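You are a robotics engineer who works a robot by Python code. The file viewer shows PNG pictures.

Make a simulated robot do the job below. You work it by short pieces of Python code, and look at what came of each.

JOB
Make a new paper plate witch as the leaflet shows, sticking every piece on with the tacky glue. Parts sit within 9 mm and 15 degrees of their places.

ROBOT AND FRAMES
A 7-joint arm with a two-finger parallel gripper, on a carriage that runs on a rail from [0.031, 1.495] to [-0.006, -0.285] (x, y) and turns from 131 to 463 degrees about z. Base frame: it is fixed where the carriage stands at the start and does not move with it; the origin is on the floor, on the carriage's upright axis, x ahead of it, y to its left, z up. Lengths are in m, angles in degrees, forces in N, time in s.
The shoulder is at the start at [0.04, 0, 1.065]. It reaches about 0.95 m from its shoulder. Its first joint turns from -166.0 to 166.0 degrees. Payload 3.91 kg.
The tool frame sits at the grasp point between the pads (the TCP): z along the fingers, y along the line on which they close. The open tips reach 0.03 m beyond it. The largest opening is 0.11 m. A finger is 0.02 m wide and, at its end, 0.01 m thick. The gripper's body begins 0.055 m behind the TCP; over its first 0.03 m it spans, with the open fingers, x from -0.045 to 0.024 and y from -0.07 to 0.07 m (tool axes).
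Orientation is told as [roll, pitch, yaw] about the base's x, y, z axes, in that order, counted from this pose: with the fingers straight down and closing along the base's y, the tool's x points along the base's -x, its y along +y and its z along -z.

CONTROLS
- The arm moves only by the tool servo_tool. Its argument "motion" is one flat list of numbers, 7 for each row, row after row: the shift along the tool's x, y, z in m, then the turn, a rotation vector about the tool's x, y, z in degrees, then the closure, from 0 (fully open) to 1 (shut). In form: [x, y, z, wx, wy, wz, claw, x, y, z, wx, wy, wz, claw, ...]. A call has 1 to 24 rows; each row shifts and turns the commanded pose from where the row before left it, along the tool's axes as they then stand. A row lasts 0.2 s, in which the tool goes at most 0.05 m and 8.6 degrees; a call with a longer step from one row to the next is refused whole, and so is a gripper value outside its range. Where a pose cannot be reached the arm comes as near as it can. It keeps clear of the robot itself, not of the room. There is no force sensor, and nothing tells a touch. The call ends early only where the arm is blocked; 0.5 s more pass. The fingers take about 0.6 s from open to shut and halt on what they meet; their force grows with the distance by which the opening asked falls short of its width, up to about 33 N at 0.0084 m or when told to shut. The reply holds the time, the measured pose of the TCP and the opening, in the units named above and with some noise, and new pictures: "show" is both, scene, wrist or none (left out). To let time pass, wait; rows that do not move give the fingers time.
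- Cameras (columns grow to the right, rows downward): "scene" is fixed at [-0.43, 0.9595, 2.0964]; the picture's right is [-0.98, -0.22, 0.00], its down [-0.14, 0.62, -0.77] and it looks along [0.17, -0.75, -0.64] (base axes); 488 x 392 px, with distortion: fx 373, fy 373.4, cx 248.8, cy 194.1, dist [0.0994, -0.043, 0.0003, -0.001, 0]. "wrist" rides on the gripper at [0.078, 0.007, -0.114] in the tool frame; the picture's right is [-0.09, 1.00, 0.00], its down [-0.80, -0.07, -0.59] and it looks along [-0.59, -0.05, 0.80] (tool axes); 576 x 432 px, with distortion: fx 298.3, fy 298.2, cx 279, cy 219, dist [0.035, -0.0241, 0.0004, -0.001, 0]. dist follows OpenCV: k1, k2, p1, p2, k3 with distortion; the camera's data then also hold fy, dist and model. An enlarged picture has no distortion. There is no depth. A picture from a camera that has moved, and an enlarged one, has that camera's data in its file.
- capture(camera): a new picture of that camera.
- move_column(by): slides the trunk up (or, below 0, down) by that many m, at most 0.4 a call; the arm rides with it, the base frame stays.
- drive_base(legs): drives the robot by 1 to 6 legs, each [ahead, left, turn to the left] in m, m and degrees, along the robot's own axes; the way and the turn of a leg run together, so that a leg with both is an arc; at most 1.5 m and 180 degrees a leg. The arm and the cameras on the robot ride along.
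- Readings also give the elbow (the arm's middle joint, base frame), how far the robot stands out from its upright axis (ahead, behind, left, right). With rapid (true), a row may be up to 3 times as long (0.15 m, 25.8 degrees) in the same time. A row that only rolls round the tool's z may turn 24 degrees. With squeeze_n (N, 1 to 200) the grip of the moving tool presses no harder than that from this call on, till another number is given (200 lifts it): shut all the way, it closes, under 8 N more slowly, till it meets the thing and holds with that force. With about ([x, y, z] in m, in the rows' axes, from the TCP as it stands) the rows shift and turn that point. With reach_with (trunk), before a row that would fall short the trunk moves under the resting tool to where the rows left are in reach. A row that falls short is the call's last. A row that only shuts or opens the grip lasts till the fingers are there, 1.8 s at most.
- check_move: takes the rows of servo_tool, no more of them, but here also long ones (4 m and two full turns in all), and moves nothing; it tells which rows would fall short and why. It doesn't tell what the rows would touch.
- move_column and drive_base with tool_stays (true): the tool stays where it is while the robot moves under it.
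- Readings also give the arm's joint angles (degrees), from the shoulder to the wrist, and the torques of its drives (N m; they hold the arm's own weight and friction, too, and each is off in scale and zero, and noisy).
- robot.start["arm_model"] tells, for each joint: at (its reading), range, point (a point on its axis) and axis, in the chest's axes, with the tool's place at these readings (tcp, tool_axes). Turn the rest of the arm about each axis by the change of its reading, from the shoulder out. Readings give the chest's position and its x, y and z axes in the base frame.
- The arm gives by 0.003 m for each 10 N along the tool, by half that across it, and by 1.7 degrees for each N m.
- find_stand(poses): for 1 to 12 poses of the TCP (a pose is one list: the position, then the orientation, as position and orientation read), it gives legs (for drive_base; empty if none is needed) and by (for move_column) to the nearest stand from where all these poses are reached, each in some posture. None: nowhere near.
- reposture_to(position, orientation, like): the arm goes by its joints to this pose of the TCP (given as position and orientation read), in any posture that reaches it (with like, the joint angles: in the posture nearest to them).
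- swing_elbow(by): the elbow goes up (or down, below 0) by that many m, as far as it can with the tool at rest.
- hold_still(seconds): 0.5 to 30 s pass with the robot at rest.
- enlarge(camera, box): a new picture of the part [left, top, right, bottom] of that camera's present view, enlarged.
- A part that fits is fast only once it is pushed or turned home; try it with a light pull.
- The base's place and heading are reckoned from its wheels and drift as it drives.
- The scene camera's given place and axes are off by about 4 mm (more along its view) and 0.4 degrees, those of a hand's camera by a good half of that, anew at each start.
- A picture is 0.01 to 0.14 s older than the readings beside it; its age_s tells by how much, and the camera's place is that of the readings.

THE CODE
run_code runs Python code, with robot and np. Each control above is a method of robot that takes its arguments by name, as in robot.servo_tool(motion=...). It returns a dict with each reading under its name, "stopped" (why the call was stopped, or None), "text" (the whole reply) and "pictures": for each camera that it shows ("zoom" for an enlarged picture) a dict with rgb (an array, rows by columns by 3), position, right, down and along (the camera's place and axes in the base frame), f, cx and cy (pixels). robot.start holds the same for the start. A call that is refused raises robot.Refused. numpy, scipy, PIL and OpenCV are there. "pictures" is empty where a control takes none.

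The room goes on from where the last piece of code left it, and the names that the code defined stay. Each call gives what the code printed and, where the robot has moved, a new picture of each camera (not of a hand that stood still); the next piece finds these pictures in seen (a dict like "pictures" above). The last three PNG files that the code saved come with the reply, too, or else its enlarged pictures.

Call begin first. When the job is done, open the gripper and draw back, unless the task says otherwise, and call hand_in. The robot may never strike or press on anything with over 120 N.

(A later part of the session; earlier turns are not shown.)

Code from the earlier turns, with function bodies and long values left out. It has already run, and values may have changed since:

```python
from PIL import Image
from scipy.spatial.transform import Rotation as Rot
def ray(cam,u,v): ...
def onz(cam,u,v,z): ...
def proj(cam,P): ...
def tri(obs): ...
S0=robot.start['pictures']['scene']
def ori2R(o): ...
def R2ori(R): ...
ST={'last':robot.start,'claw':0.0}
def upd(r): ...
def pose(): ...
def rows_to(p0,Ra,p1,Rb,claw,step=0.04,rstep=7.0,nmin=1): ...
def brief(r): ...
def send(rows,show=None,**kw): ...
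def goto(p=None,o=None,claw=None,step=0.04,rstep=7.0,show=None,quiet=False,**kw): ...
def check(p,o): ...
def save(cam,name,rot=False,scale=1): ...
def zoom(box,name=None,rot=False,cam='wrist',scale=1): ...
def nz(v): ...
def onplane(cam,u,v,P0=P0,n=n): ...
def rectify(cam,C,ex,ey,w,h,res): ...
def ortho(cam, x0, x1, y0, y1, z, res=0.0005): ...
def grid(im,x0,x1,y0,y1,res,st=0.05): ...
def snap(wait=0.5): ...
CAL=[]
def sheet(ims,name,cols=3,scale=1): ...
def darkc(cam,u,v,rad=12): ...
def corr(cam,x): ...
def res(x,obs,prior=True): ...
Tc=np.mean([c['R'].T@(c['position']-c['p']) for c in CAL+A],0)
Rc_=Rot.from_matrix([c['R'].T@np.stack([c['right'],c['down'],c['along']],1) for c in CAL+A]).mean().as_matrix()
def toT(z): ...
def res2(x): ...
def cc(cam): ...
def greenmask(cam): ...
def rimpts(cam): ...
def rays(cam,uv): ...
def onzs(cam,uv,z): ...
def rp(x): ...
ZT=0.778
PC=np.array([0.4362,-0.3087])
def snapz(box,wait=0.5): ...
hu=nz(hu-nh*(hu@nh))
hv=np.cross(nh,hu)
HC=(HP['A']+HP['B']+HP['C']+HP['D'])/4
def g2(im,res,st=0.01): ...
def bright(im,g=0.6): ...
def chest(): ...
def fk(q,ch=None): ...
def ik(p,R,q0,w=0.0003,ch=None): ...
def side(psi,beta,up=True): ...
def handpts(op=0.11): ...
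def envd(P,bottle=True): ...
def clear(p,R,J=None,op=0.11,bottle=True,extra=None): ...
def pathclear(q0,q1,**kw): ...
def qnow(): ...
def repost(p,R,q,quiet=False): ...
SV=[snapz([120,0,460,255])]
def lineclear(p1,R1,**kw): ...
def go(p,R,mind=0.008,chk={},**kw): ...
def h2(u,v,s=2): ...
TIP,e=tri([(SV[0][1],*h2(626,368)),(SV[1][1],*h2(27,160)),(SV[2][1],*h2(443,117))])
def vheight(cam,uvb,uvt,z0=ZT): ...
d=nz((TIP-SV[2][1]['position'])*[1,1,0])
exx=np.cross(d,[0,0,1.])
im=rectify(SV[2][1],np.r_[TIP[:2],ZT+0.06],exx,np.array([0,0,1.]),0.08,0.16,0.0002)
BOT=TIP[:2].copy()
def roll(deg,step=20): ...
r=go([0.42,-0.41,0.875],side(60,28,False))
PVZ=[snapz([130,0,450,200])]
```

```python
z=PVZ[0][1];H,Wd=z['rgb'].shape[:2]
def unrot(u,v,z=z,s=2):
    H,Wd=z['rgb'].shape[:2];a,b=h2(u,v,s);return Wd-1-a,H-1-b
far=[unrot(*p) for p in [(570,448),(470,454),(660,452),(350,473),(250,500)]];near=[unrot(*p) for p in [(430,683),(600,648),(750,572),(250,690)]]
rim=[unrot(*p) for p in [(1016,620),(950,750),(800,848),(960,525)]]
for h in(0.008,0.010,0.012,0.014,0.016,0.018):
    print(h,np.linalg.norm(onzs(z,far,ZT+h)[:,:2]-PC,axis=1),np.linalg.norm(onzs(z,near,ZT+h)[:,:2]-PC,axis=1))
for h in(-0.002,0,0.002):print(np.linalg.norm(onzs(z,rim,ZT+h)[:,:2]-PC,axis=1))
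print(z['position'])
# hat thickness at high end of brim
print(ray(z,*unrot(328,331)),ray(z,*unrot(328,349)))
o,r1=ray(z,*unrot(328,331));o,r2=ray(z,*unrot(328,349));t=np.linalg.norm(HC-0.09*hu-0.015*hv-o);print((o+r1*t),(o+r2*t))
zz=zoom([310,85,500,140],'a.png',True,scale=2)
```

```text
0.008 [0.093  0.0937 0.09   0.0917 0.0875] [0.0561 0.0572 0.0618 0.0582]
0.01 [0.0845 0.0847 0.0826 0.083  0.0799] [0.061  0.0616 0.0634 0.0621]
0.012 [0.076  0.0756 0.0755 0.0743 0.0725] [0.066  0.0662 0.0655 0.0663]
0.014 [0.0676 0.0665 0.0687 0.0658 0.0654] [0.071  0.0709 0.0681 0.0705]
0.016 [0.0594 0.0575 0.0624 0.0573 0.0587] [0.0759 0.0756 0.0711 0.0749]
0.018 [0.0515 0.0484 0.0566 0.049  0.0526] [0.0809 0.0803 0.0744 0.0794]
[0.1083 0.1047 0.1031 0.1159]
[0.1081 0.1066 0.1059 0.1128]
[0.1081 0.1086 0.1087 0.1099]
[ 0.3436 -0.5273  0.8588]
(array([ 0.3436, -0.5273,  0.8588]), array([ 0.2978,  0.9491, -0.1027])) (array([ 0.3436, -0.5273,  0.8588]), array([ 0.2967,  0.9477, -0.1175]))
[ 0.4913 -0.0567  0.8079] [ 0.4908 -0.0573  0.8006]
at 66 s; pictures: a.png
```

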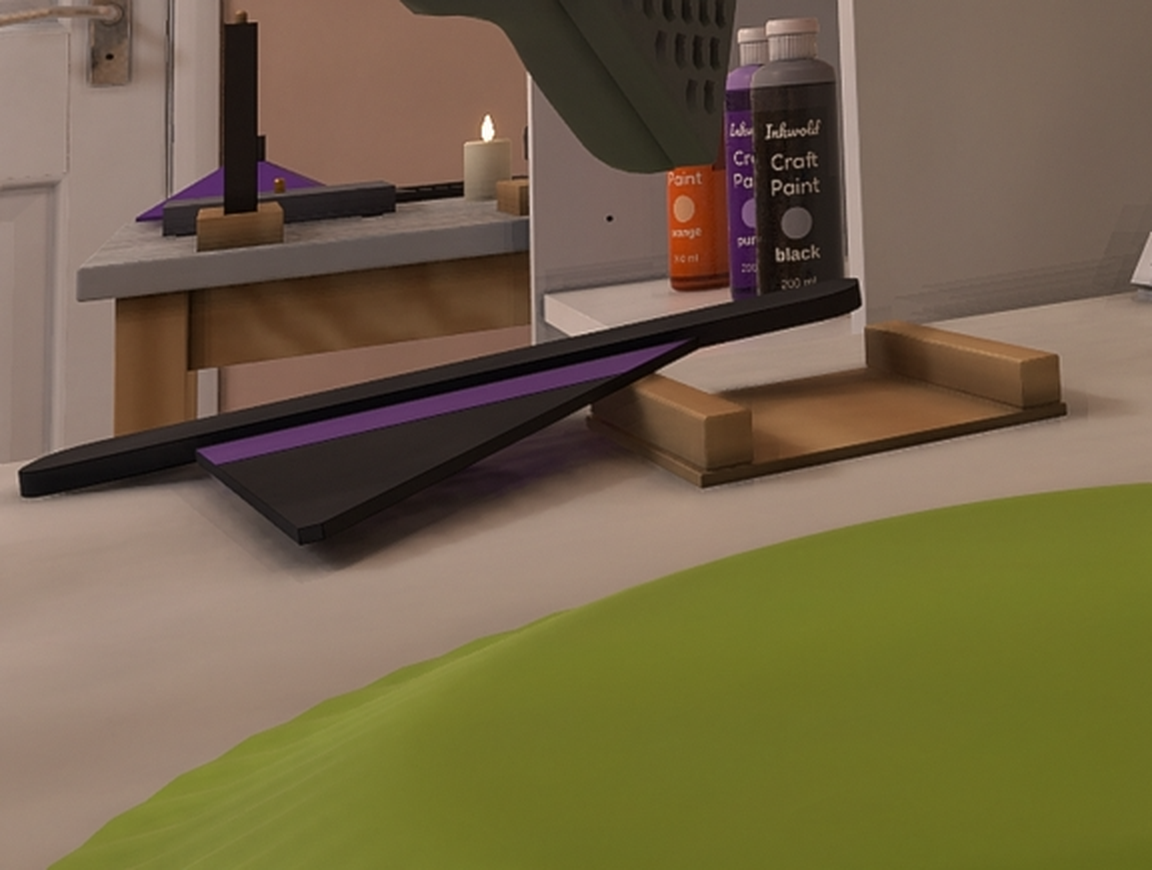

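```python
ZP_=0.7912
go([0.47,-0.36,0.97],side(50,25,False))
roll(-180)
r=go([0.60,-0.49,0.92],side(15,15),claw=0.38)
Rg=side(15,12);PG=np.r_[BOT,ZT+0.055]-0.008*Rg[:,2]
pre=PG-0.065*Rg[:,2]+[0,0,0.008]
r=go(pre,Rg);print(pre)
for i in range(4):
    p,R=pose();print((p-pre)*1000,np.degrees(Rot.from_matrix(R@Rg.T).as_rotvec()))
    if i==0: upd(robot.hold_still(seconds=0.5))
    elif i==1: send([[0,0,0,0,0,0,ST['claw']]])
    else: goto(pre,Rg,quiet=True)
p,R=pose();print((p-pre)*1000,np.degrees(Rot.from_matrix(R@Rg.T).as_rotvec()))
print(lineclear(PG,Rg,bottle=False,op=0.07))
c=snap();print(c['R'].T@(np.r_[BOT,0.9035]-c['p']),proj(cc(c),np.r_[BOT,0.9035]))
zoom([80,140,160,220],'c.png',False,'scene',2)
```

```text
t 66.6 p [0.4706, -0.3618, 0.9712] o [0.3, -64.9, 49.6] open 0.1101 stopped None
t 68.9 p [0.4702, -0.3618, 0.9715] o [-0.2, 64.9, -130.3] open 0.1101 stopped None
[14.9, 33.2, -26.3, 126.6, -92.2, -78.9, -155.8]
t 70.6 p [0.5992, -0.4902, 0.9161] o [-0.4, 75.1, -165.3] open 0.0681 stopped None
t 71.7 p [0.6903, -0.4788, 0.8579] o [-0.4, 78.2, -165.3] open 0.0681 stopped None
[ 0.6899 -0.4777  0.8562]
[ 0.3938 -1.1134  1.7224] [ 0.131  -0.1722  0.0914]
[ 0.3938 -1.0134  1.8224] [ 0.0913 -0.1827 -0.0043]
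[ 0.3938 -1.0134  1.8224] [ 0.0913 -0.1827 -0.0043]
[ 1.3938 -1.0134  0.3224] [ 0.0913 -0.1827 -0.0043]
[0.3938 0.4866 0.7224] [-0.0365  0.3007 -0.0045]
({'table': 0.024, 'wallY': 0.16, 'wallX': 0.037, 'leaf': 0.018, 'shelf': 0.354}, array([  17.,   70.,  -13.,   81.,  -44.,  -63., -150.]), np.float64(0.0))
[0.0608 0.0004 0.0592] [[267.3288  45.0025]]
at 74 s; pictures: scene, wrist, c.png
```

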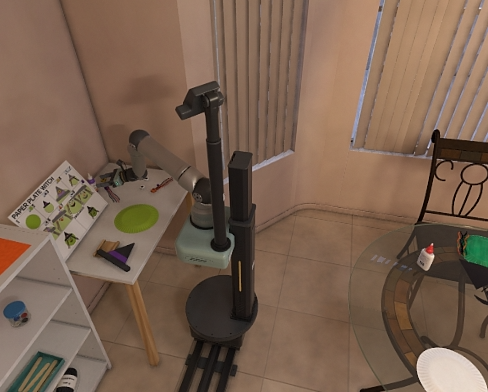

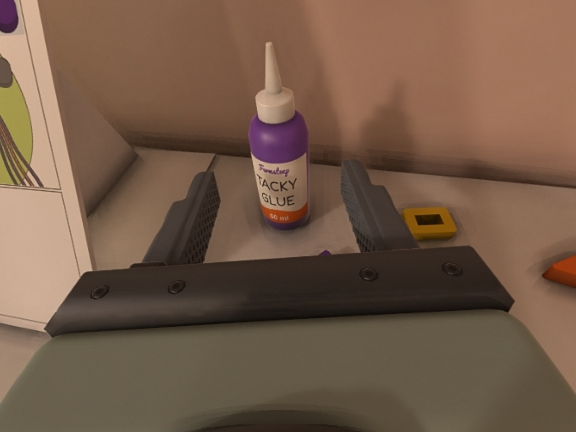

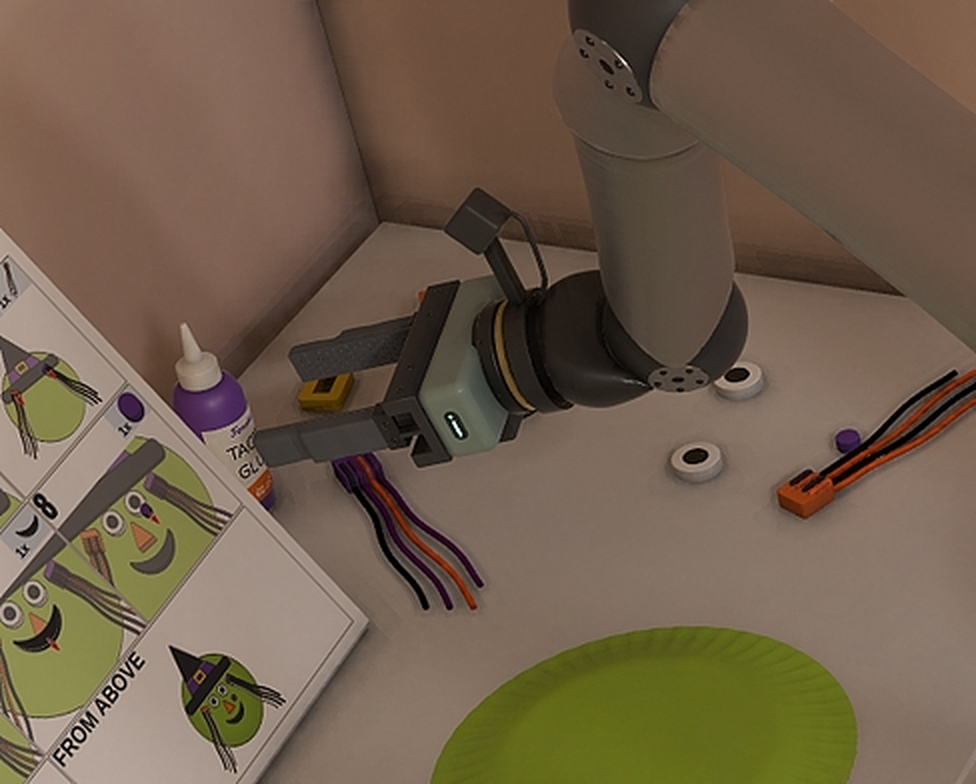

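```python
def campose(c):
    Rw=np.stack([c['right'],c['down'],c['along']],1);U,_,Vt=np.linalg.svd(Rw);R=U@Vt@Rc_.T;return np.array(c['position'])-R@Tc,R
ch0=(np.array([-0.0058,-0.2583,1.0648]),chest()[1])
E=[]
for c_ in CAL:
    pf=fk(c_['q'],ch0)[0];E.append(np.r_[c_['p']-pf,campose(c_)[0]-pf]*1000)
print(np.array(E));print(np.std(E,0))
r=go(PG,Rg,chk=dict(bottle=False,op=0.07),step=0.02)
c=snap();print(PG,c['p'],campose(c)[0])
zoom([80,140,160,220],'c.png',False,'scene',2)
```

```text
[[ 0.6171 -0.6241  0.1432  1.7074  0.4765  0.3638]
 [ 0.204  -1.5542  2.211   0.6009 -0.4873  2.4052]
 [-0.3399  0.6289  0.6496 -1.188  -1.2676  0.8643]
 [-0.6593 -1.1251  1.6664  0.1883 -1.3169  1.3382]
 [ 0.2843  0.016   0.8212 -0.6814 -0.2733  1.5288]
 [-0.4802 -1.2225  0.5408 -0.5928 -0.6485  0.2441]
 [ 0.7493 -0.1851  1.1834  0.4357 -0.5384  1.0543]]
[0.5107 0.7205 0.6587 0.9022 0.5658 0.684 ]
t 75.1 p [0.7488, -0.4599, 0.8343] o [-0.4, 77.7, -165.3] open 0.0681 stopped None
[ 0.7513 -0.4612  0.8347] [ 0.7491 -0.4599  0.8345] [ 0.7485 -0.4614  0.8334]
at 76 s; pictures: scene, wrist, c.png
```

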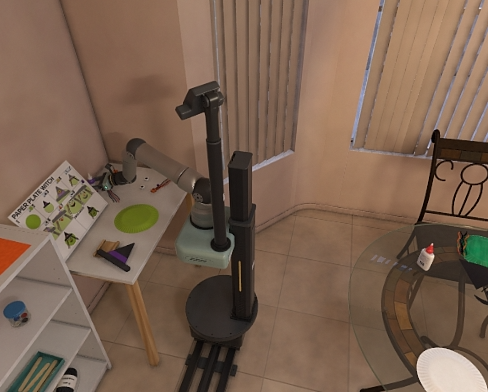

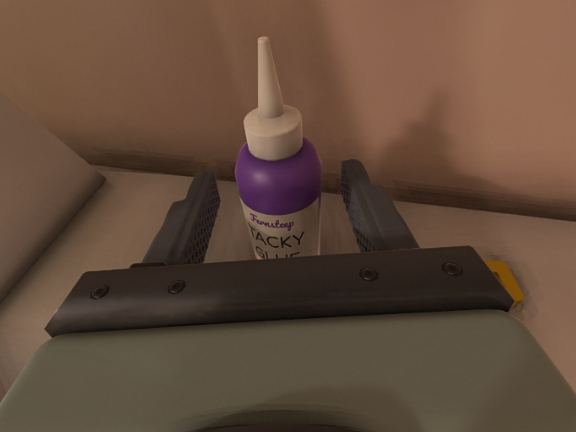

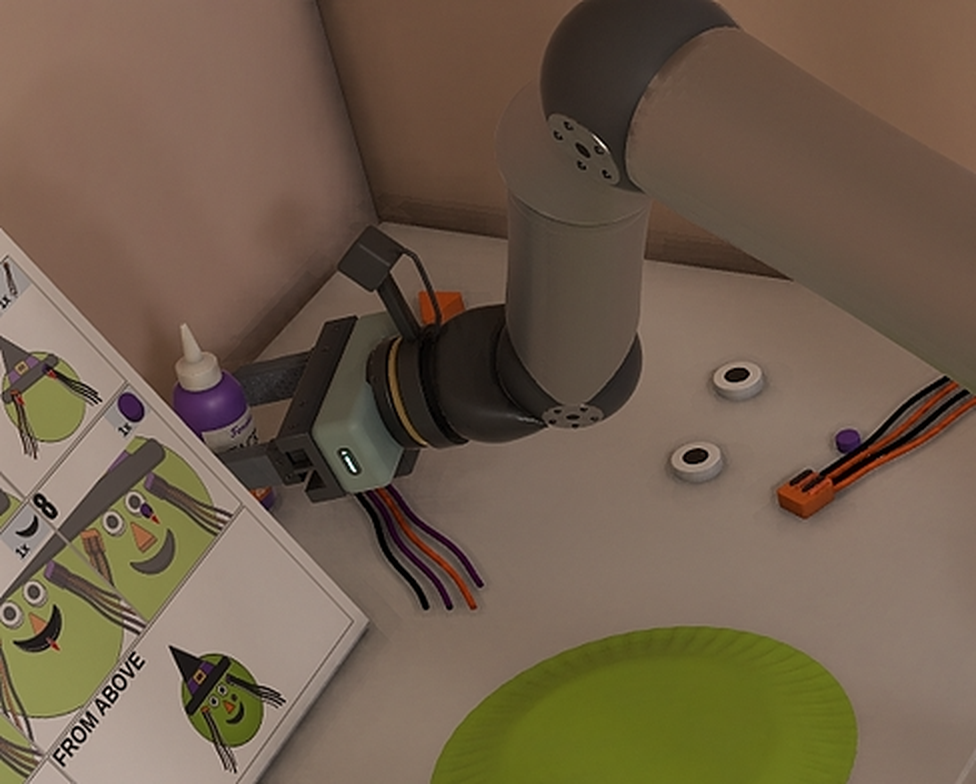

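```python
def grip(claw,n=None,rows=1):
    ST['claw']=claw;kw={} if n is None else dict(squeeze_n=n)
    r=send([[0,0,0,0,0,0,claw]]*rows,**kw);brief(r);return r
def mpose(c):
    p2,R2=campose(c);return (c['p']+p2)/2,Rot.from_matrix([c['R'],R2]).mean().as_matrix()
grip(1.0,4)
c0=snap();GP=mpose(c0);print(GP[0],ST['last']['opening'])
zb0=zoom([220,20,340,110])
p,R=pose();r=goto(p+[0,0,0.03],R,step=0.015)
c1=snap();zb1=zoom([220,20,340,110]);sheet([zb0,zb1],'a.png',2)
```

```text
t 78.5 p [0.749, -0.4599, 0.8345] o [-0.2, 78.1, -165.1] open 0.0377 stopped None
[ 0.7485 -0.4609  0.8342] 0.0377
t 80.0 p [0.7505, -0.4598, 0.8643] o [0.0, 77.9, -164.9] open 0.0377 stopped None
at 80 s; pictures: scene, wrist, a.png
```

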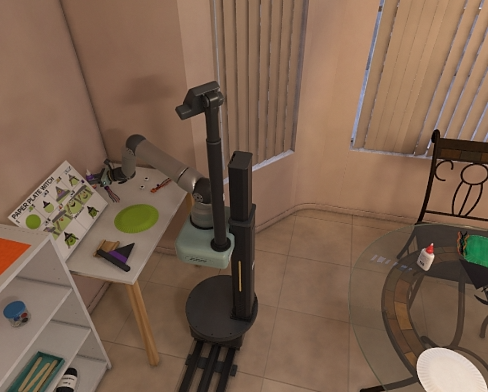

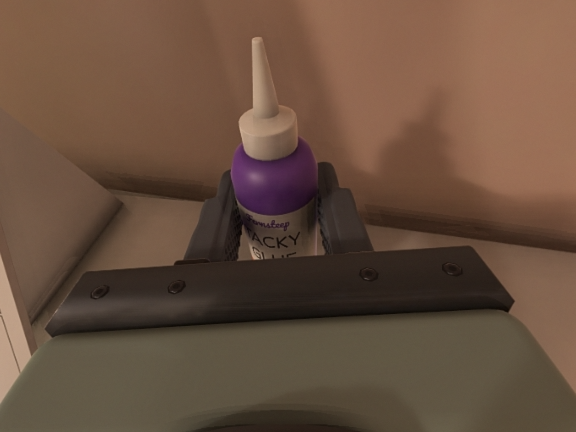

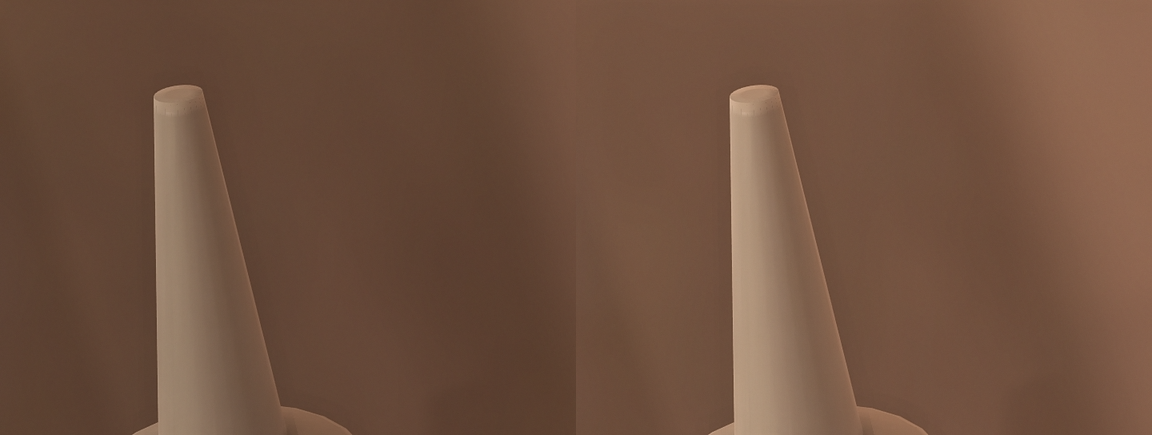

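```python
tipT=GP[1].T@(TIP-GP[0]);print(tipT)
def tool_cam(z): return cc(toT(z))
def tip_from(z,u,v,x):
    o,r=ray(tool_cam(z),u,v);zz=tipT[2];return o+r*(zz-o[2])/r[2]
tip1=tip_from(zb1,178,94,0);print(tip1)
NT=tip1.copy();bax=GP[1].T@np.array([0,0,1.])
def bpts(NT,bax):
    e1=np.array([0,1.,0]);e2=np.cross(bax,e1)
    return np.array([NT]+[NT-bax*l+0.019*(np.cos(a)*e1+np.sin(a)*e2) for l in(0.045,0.1255) for a in np.arange(4)*np.pi/2])
BCH=dict(bottle=False,op=0.04,extra=bpts(NT,bax))
r=go([0.66,-0.49,0.92],side(15,15),chk=BCH)
r=go([0.49,-0.33,0.96],side(50,25),chk=BCH);print(r['joint angles'])
```

```text
[ 0.07   0.001 -0.004]
[ 0.0712 -0.0001 -0.004 ]
t 81.5 p [0.6572, -0.491, 0.9195] o [-0.6, 75.1, -165.9] open 0.0377 stopped None
t 83.2 p [0.4913, -0.3274, 0.9605] o [0.1, 64.8, -130.0] open 0.0377 stopped None
[11.4, 34.0, -23.5, 126.9, -87.2, -75.7, -156.2]
at 83 s; pictures: scene, wrist
```

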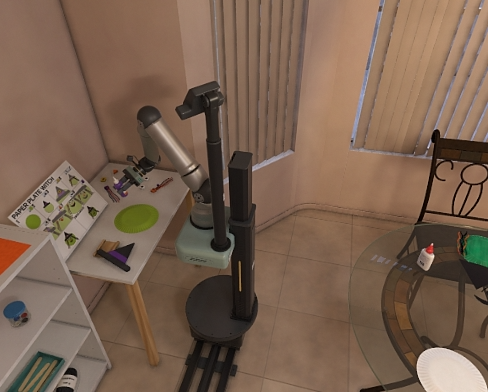

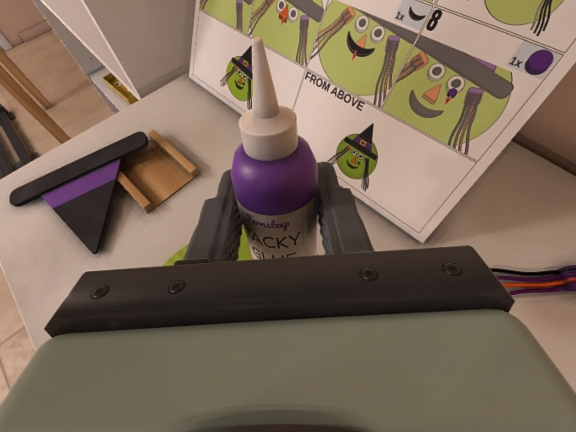

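```python
TH=np.radians(-1.0);VV=np.array([np.cos(TH),np.sin(TH),0]);UU=np.array([np.sin(TH),-np.cos(TH),0])
def Wp(u,v,z=None): return np.r_[PC,ZP_ if z is None else z]+u*1e-3*UU+v*1e-3*VV
def toW(p): d=np.array(p)-np.r_[PC,ZP_];return np.array([d@UU,d@VV,d[2]])*1000
RGL=side(50,25,False)
go(Wp(0,48,0.89)-RGL@NT,side(50,25),chk=BCH)
roll(180,15)
r=go(Wp(0,48,ZP_+0.025)-RGL@NT,RGL,chk=BCH,step=0.025);print(r['joint angles'])
c=snap();p,R=mpose(c);print(toW(p+R@NT),R@bax)
zb=zoom([220,20,340,110]);save(zoom([170,0,370,150]),'a.png',True,1.5);sheet([zb1,zb],'b.png',2)
def szoom(P,w=50,name='c.png',sc=1.5):
    u,v=proj(S0,P)[0];return zoom([u-w/2,v-w*0.4,u+w/2,v+w*0.4],name,False,'scene',sc)
szoom(Wp(0,30,0.82),80)
```

```text
t 84.1 p [0.5053, -0.284, 0.951] o [0.2, 64.8, -130.0] open 0.0377 stopped None
t 86.9 p [0.5068, -0.286, 0.9543] o [-0.1, -64.9, 50.3] open 0.0377 stopped None
[13.9, 33.2, -13.0, 127.9, -83.0, -68.1, 22.3]
t 88.1 p [0.5051, -0.2831, 0.8781] o [-0.4, -65.0, 50.2] open 0.0377 stopped None
[14.4, 44.6, -11.9, 126.5, -76.8, -70.5, 12.1]
[-0.7403 46.6944 24.0275] [-0.3871 -0.4609 -0.7986]
at 89 s; pictures: scene, wrist, a.png, b.png, c.png
```

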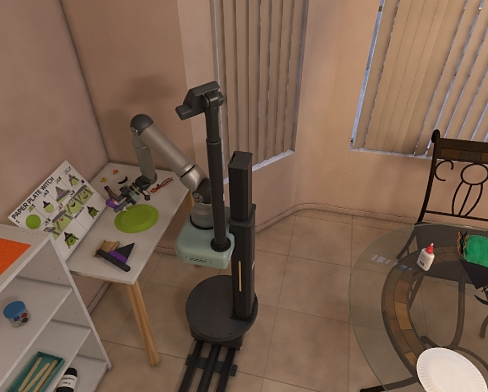

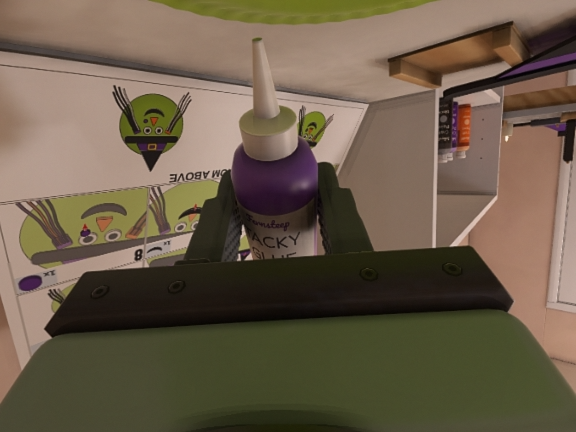

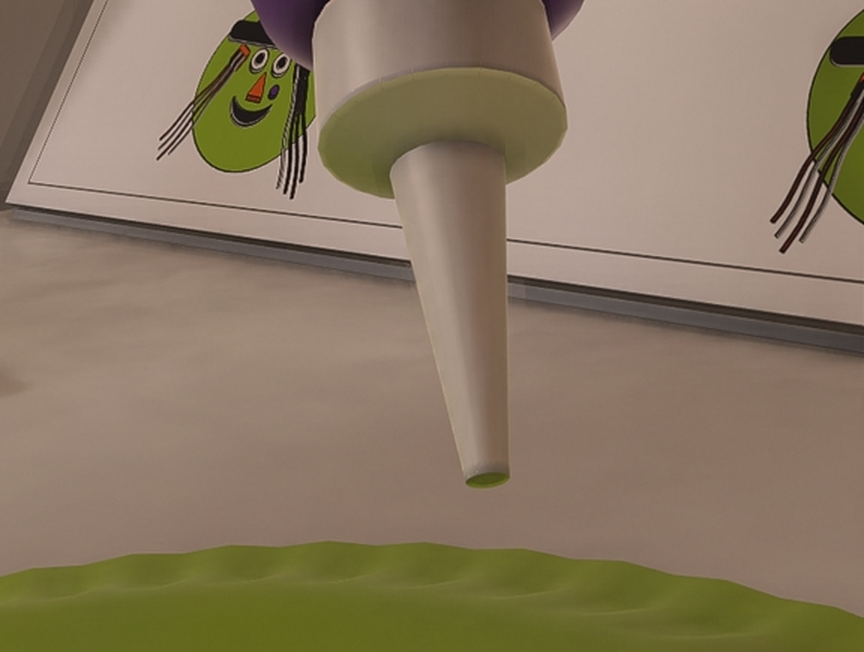

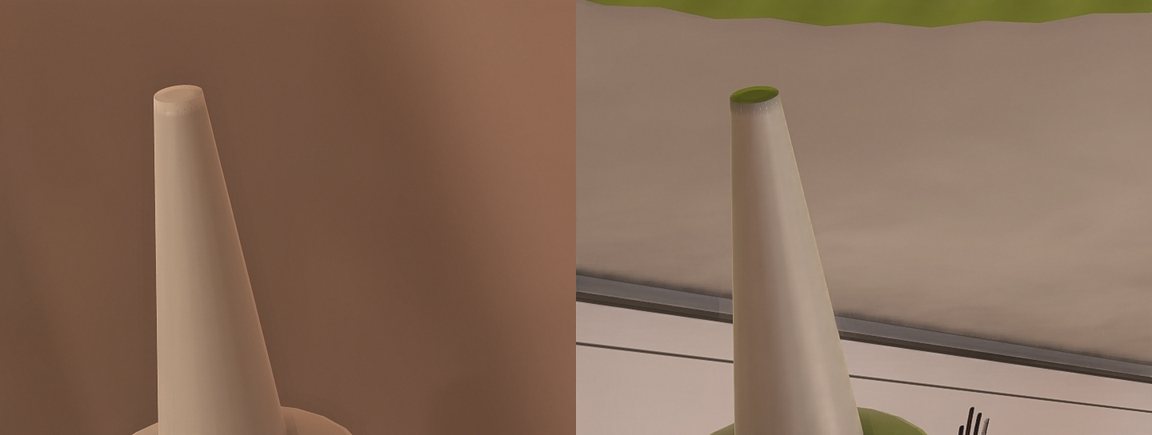

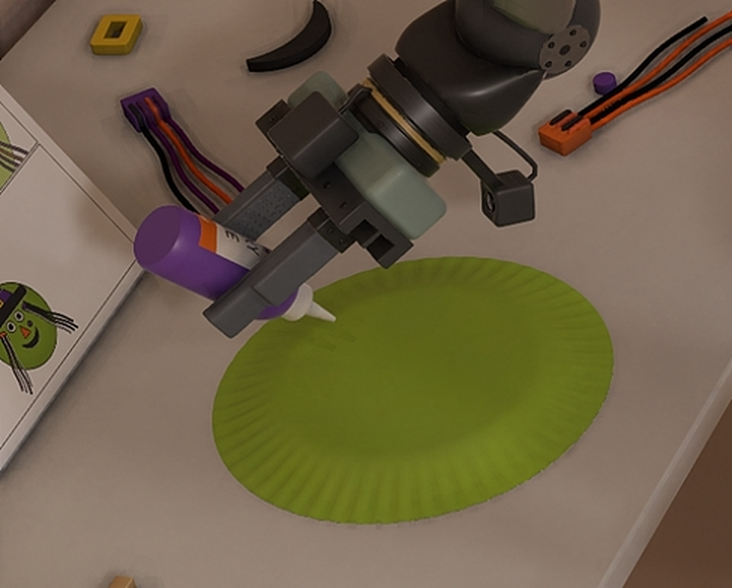

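```python
def fine(p,R,tol=0.0009,it=2,step=0.02,**kw):
    R=np.array(R) if np.ndim(R)==2 else ori2R(R);p=np.array(p,float)
    for i in range(it+1):
        r=goto(p,R,step=step,quiet=True,**kw)
        if r['stopped']: raise Exception('stopped')
        c=dict(robot.capture(camera='wrist')['pictures']['wrist']);c['p'],c['R']=pose();pm,Rm=mpose(c)
        ST['last']=dict(ST['last']);ST['last']['position']=list(pm);ST['last']['orientation']=list(R2ori(Rm))
        if np.linalg.norm(pm-p)<tol*1.7 and abs(pm[2]-p[2])<tol: break
    return pm,Rm
def tipto(u,v,h,R=None,z0=None,**kw):
    R=RGL if R is None else R;z0=ZP_ if z0 is None else z0
    p,Rm=fine(Wp(u,v,z0+h*1e-3)-R@NT,R,**kw);print('tip',toW(p+Rm@NT));return p,Rm
def squeeze(n,rows=2):
    t0=ST['last']['t'];r=send([[0,0,0,0,0,0,1]]*rows,squeeze_n=n);o=r['opening'];t1=r['t']
    r=send([[0,0,0,0,0,0,1]],squeeze_n=4);print('squeeze',n,'t',t0,t1,r['t'],'open',o,r['opening'])
def tipzoom(): return np.asarray(zoom([210,0,310,75])['rgb'])[::-1,::-1]
tipto(0,48,6)
I=[tipzoom()]
squeeze(9);I.append(tipzoom())
sheet(I,'a.png',2);szoom(Wp(0,48),60)
```

```text
tip [ 0.6532 47.4626  6.5011]
squeeze 9 t 89.7 90.3 90.7 open 0.0375 0.0376
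at 91 s; pictures: scene, wrist, a.png, c.png
```

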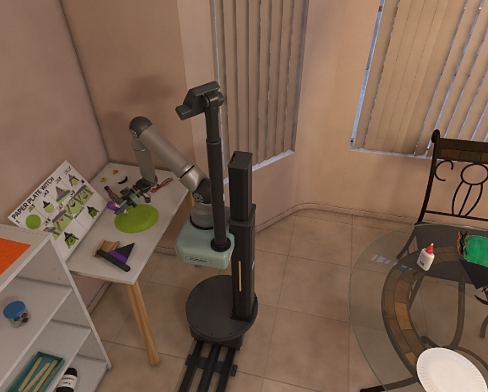

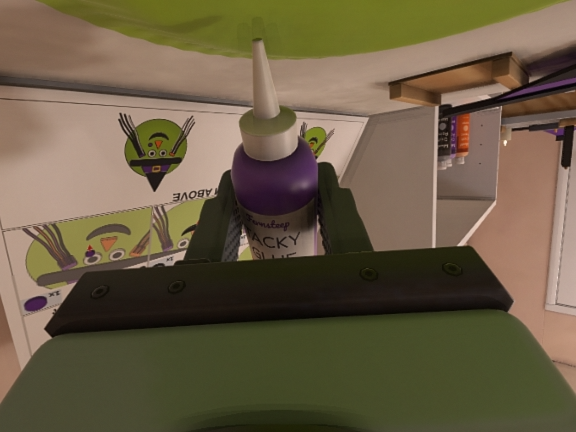

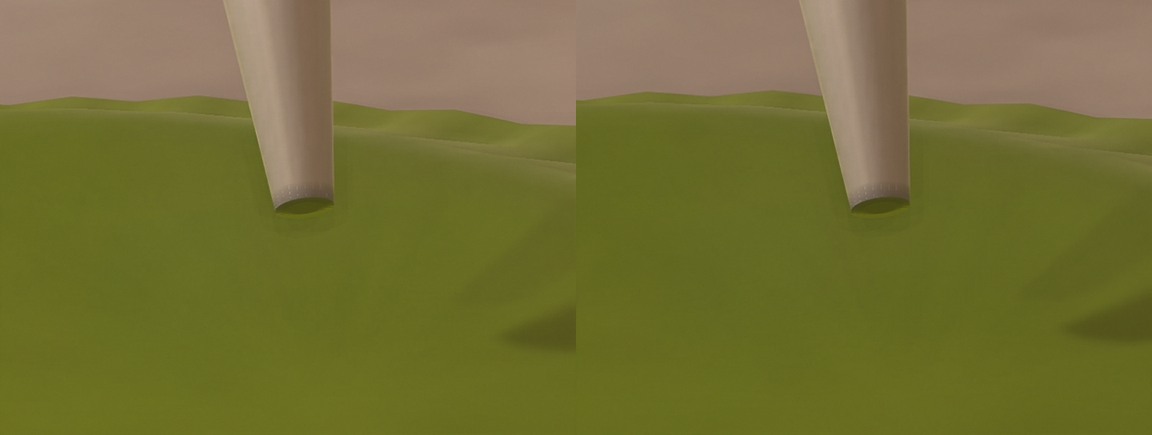

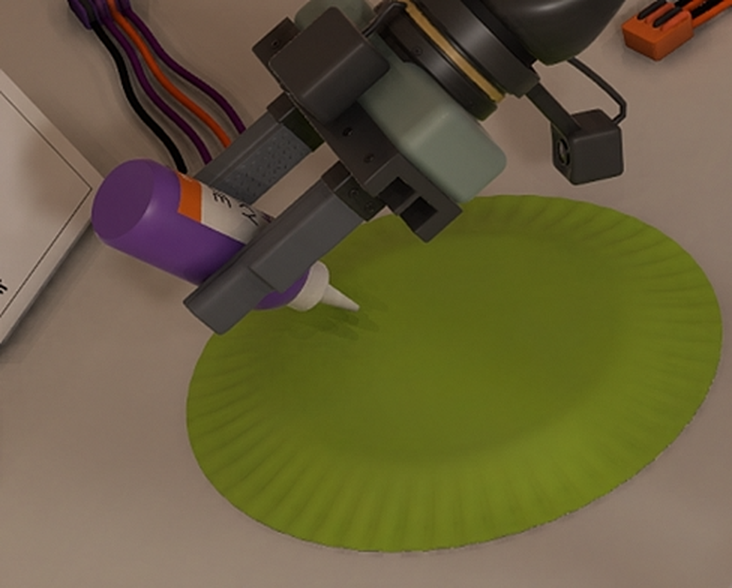

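```python
def whiteness(im):
    s=im[225:420,200:420].astype(float);return int(((s[...,2]>0.6*s[...,1])&(s[...,2]>60)).sum())
I=[]
for n in(13,17,22,28):
    squeeze(n,4);I.append(tipzoom());w=whiteness(I[-1]);print(w)
    if w>30:break
sheet(I,'a.png',2);szoom(Wp(0,48),60)
```

```text
squeeze 13 t 90.7 91.6 92.4 open 0.0375 0.038
0
squeeze 17 t 92.4 93.3 93.8 open 0.0373 0.0378
0
squeeze 22 t 93.8 94.7 95.2 open 0.0372 0.0376
0
squeeze 28 t 95.2 96.1 96.6 open 0.0373 0.0374
0
at 97 s; pictures: scene, wrist, a.png, c.png
```

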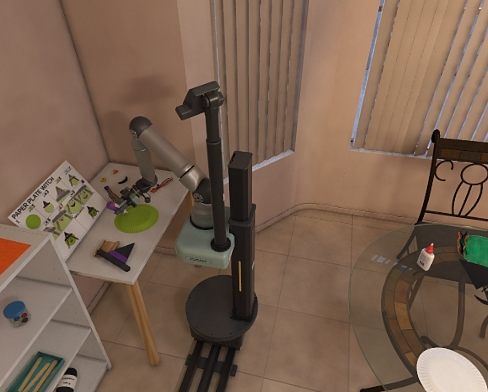

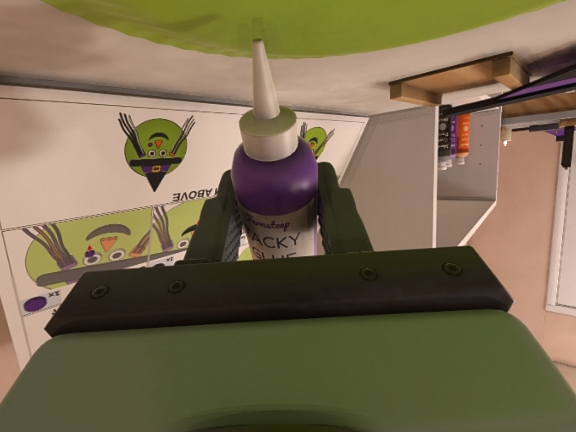

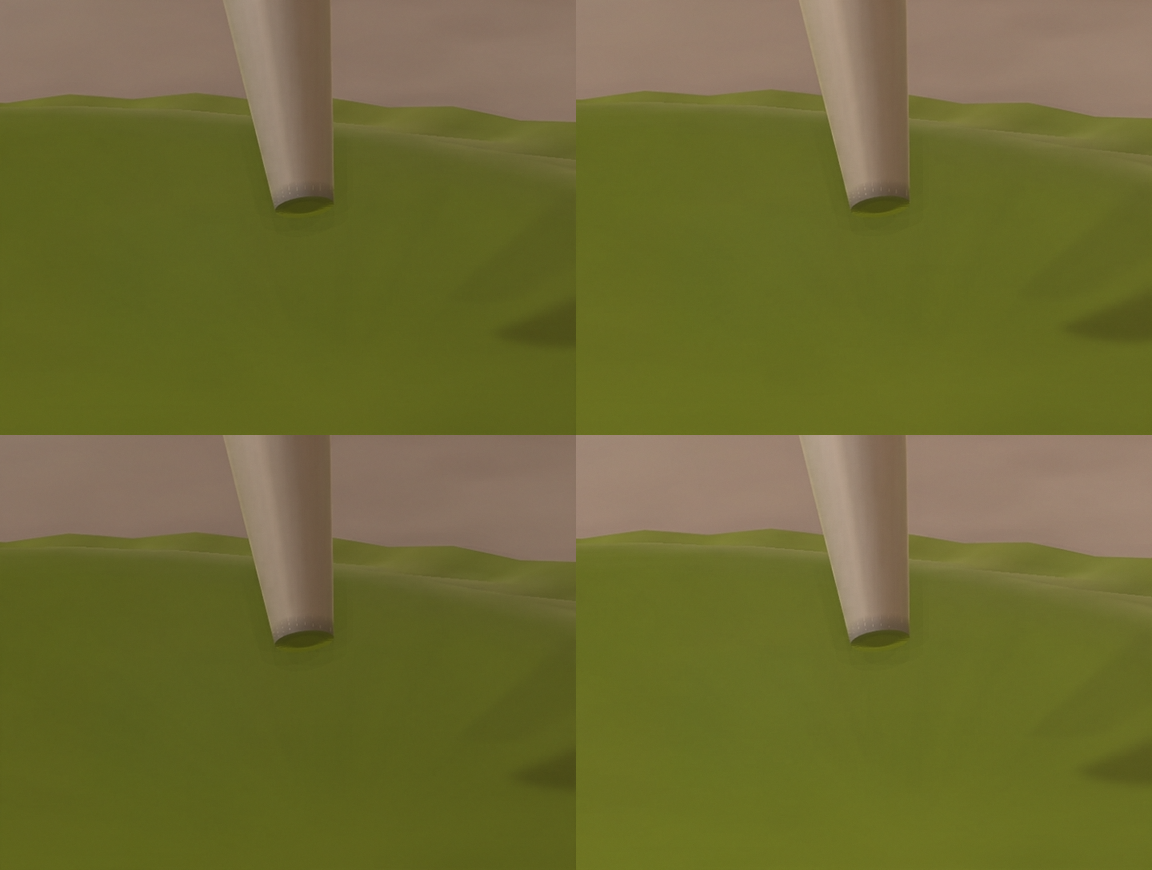

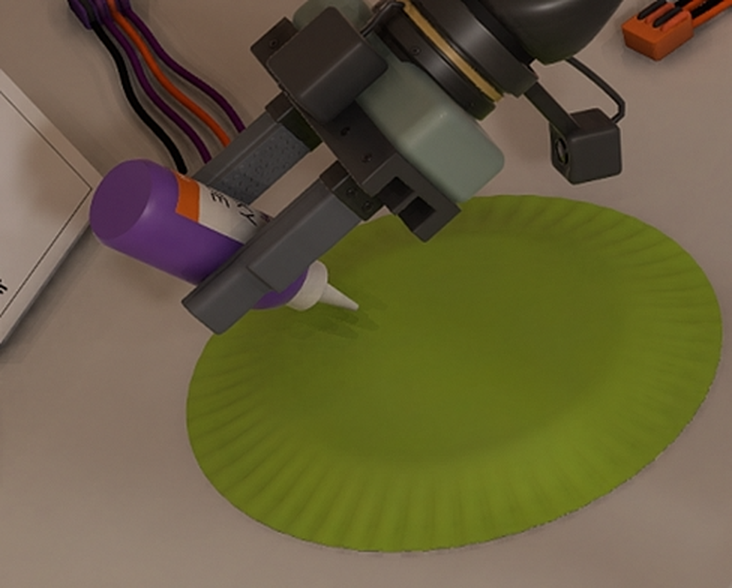

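```python
I=[]
r=send([[0,0,0,0,0,0,1]]*2,squeeze_n=30)
for i in range(6):
    r=upd(robot.hold_still(seconds=0.8));I.append(tipzoom());w=whiteness(I[-1]);print(r['t'],r['opening'],w)
    if w>30:break
r=send([[0,0,0,0,0,0,1]],squeeze_n=4);print(r['text'])
sheet(I,'a.png',3)
```

```text
97.9 0.037 0
98.7 0.037 0
99.5 0.037 0
100.3 0.037 0
101.1 0.037 0
101.9 0.037 0
t: 102.4
position: [0.507, -0.2842, 0.8592]
orientation: [-0.3, -64.7, 50.2]
opening: 0.0377
joint angles: [14.7, 47.3, -11.4, 125.3, -76.1, -70.6, 10.6]
joint torques: [-0.51, -15.56, -0.79, -2.06, 0.32, -0.74, -0.04]
elbow: [0.3256, -0.3432, 1.2928]
joints allow a turn about the tool's z of: [160.0, -200.0]
trunk travel left (down, up): [-0.511, 0.079]
robot x, y, heading: [-0.0098, -0.2596, -0.1]
stands out: [0.555, 0.209, 1.965, 0.239]
chest position: [-0.0049, -0.26, 1.0646]
chest axes: [[1.0, -0.0031, 0.0], [0.0031, 1.0, 0.0], [0.0, 0.0, 1.0]]
at 102 s; pictures: scene, wrist, a.png
```

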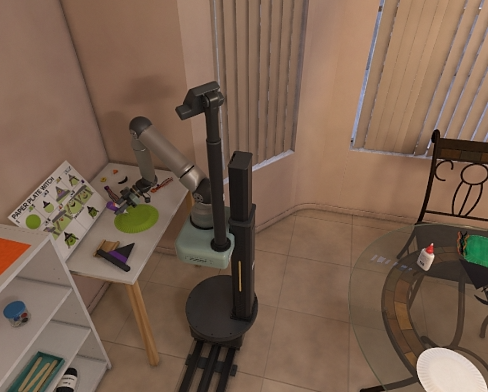

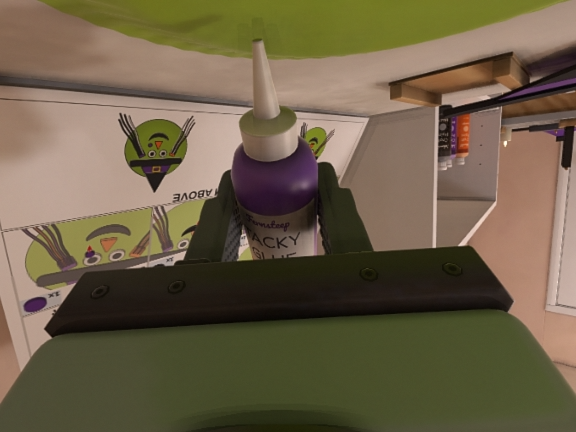

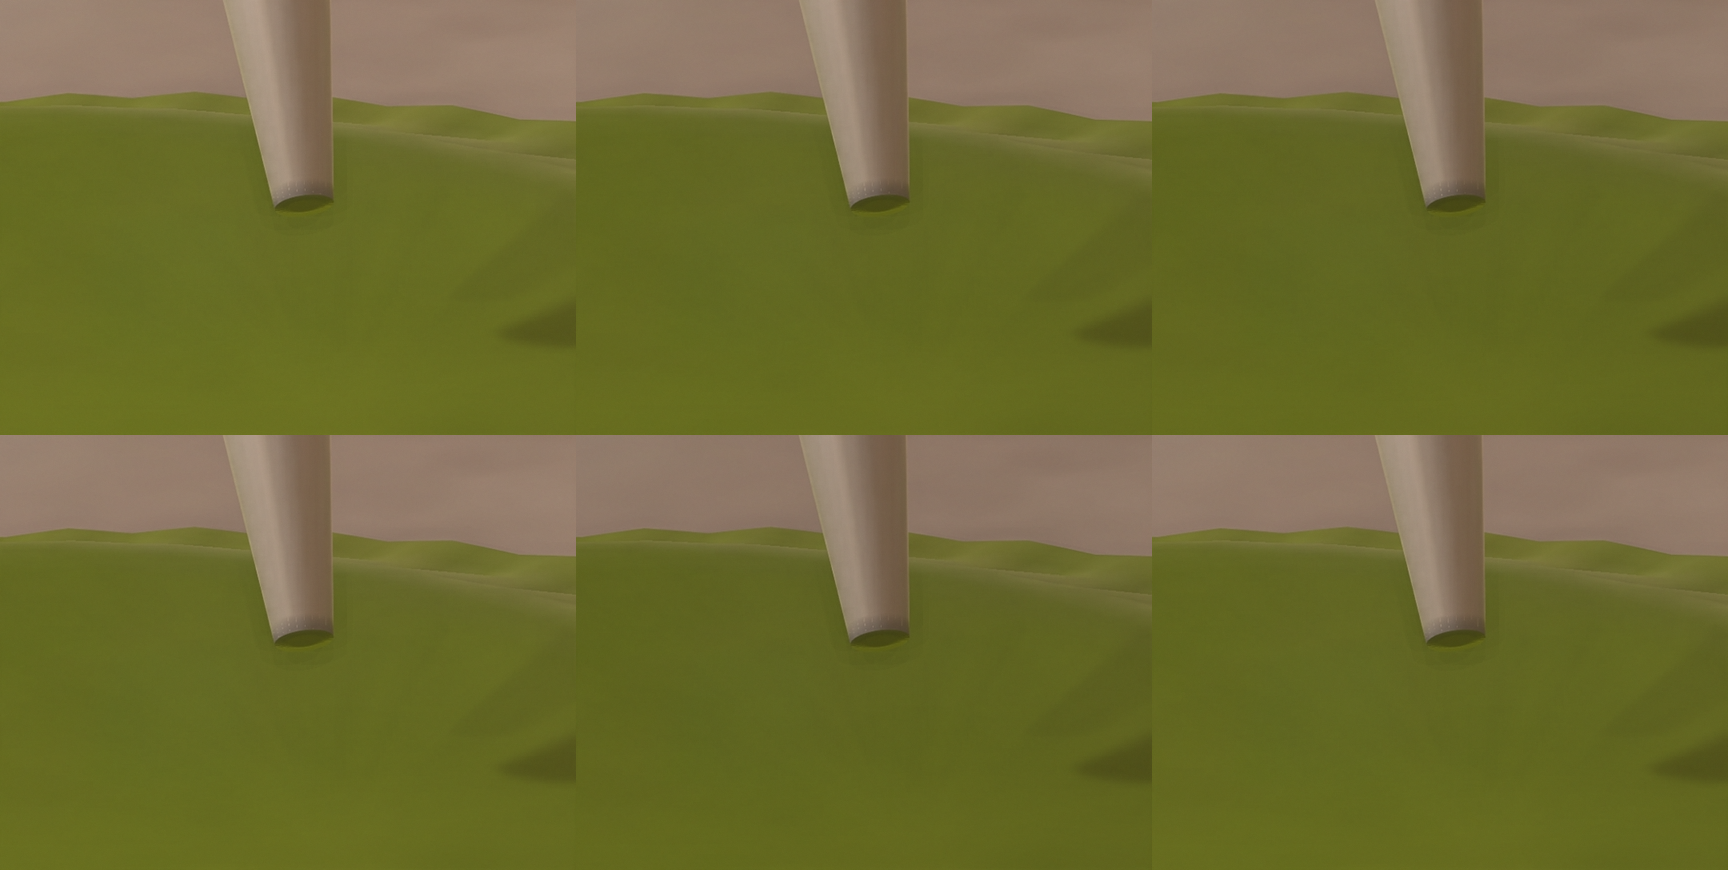

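```python
I=[]
for h in(3.0,1.2):
    tipto(0,48,h,tol=0.0007);I.append(tipzoom())
    squeeze(25,6);I.append(tipzoom());w=whiteness(I[-1]);print(w)
    if w>30:break
sheet(I,'a.png',2);szoom(Wp(0,48),60)
```

```text
tip [-0.7658 48.0429  3.3048]
squeeze 25 t 103.5 104.8 105.3 open 0.0372 0.0377
0
tip [-0.2282 47.2404  0.4435]
squeeze 25 t 106.3 107.6 108.1 open 0.0373 0.0377
8311
at 108 s; pictures: scene, wrist, a.png, c.png
```

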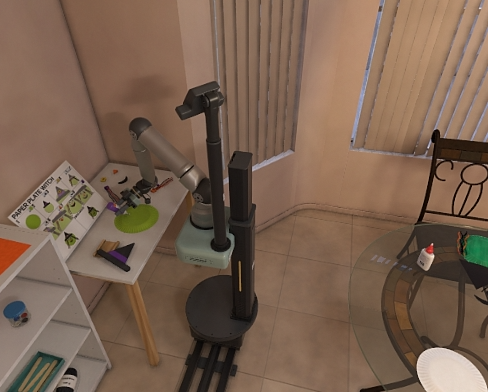

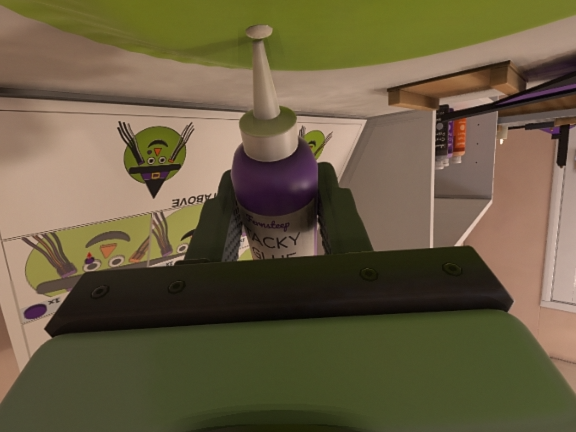

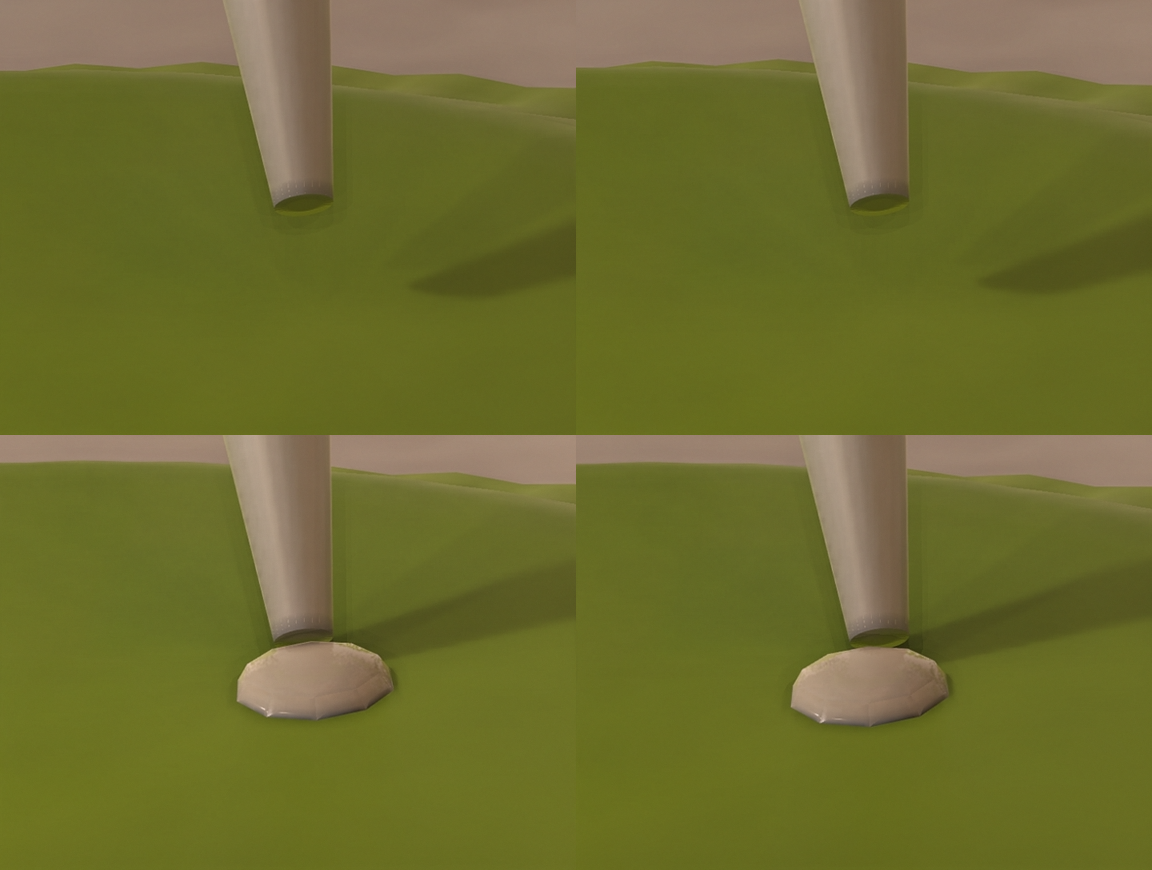

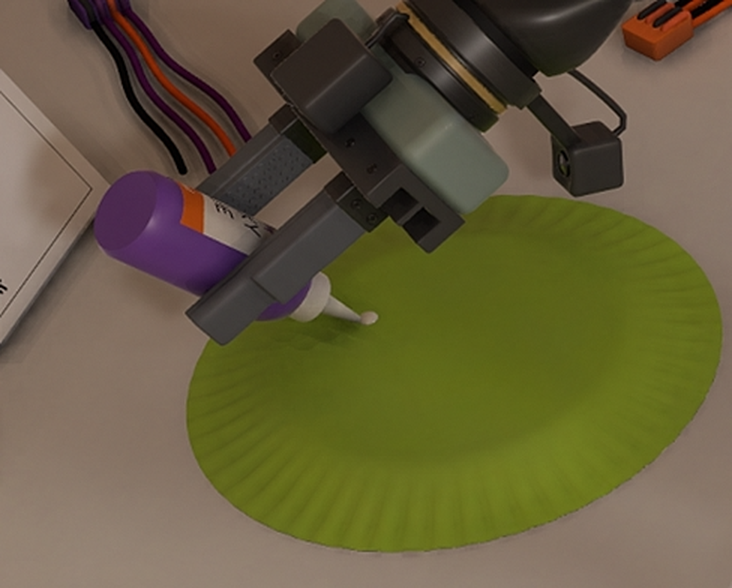

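```python
def rel(d,step=0.02,**kw):
    p,R=pose();return goto(p+np.array(d),R,step=step,quiet=True,**kw)
def curm():
    c=dict(robot.capture(camera='wrist')['pictures']['wrist']);c['p'],c['R']=pose();return mpose(c)
DOTS=[(0,46,106)]
def dab(u,v,z0=None,R=None,lift=0.012,hmin=-2.0,h0=3.5,wf=None,thr=800):
    R=RGL if R is None else R;z0=ZP_ if z0 is None else z0;wf=wf or whiteness
    goto(Wp(u,v,z0+lift)-R@NT,R,step=0.03,quiet=True)
    p,Rm=tipto(u,v,h0,R,z0);h=((p+Rm@NT)[2]-z0)*1000;hs=[]
    hc=h
    while True:
        im=tipzoom();w=wf(im);hs.append((round(hc,1),round(h,1),w))
        if w>thr or hc<hmin:break
        rel([0,0,-0.001]);hc-=1;upd(robot.hold_still(seconds=0.5));p,Rm=curm();h=((p+Rm@NT)[2]-z0)*1000
    print((u,v),hs,'t',ST['last']['t']);DOTS.append((u,v,ST['last']['t']))
    rel([0,0,lift]);return im
rel([0,0,0.012])
I=[dab(-32,47),dab(32,47)]
sheet(I,'a.png',2);szoom(Wp(0,48),60)
```

```text
tip [-32.4695  46.2197   3.6168]
(-32, 47) [(np.float64(3.6), np.float64(3.6), 0), (np.float64(2.6), np.float64(2.5), 0), (np.float64(1.6), np.float64(2.6), 9525)] t 112.4
tip [32.5888 43.7739  2.2746]
(32, 47) [(np.float64(2.3), np.float64(2.3), 0), (np.float64(1.3), np.float64(2.1), 9035)] t 116.9
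at 118 s; pictures: scene, wrist, a.png, c.png
```

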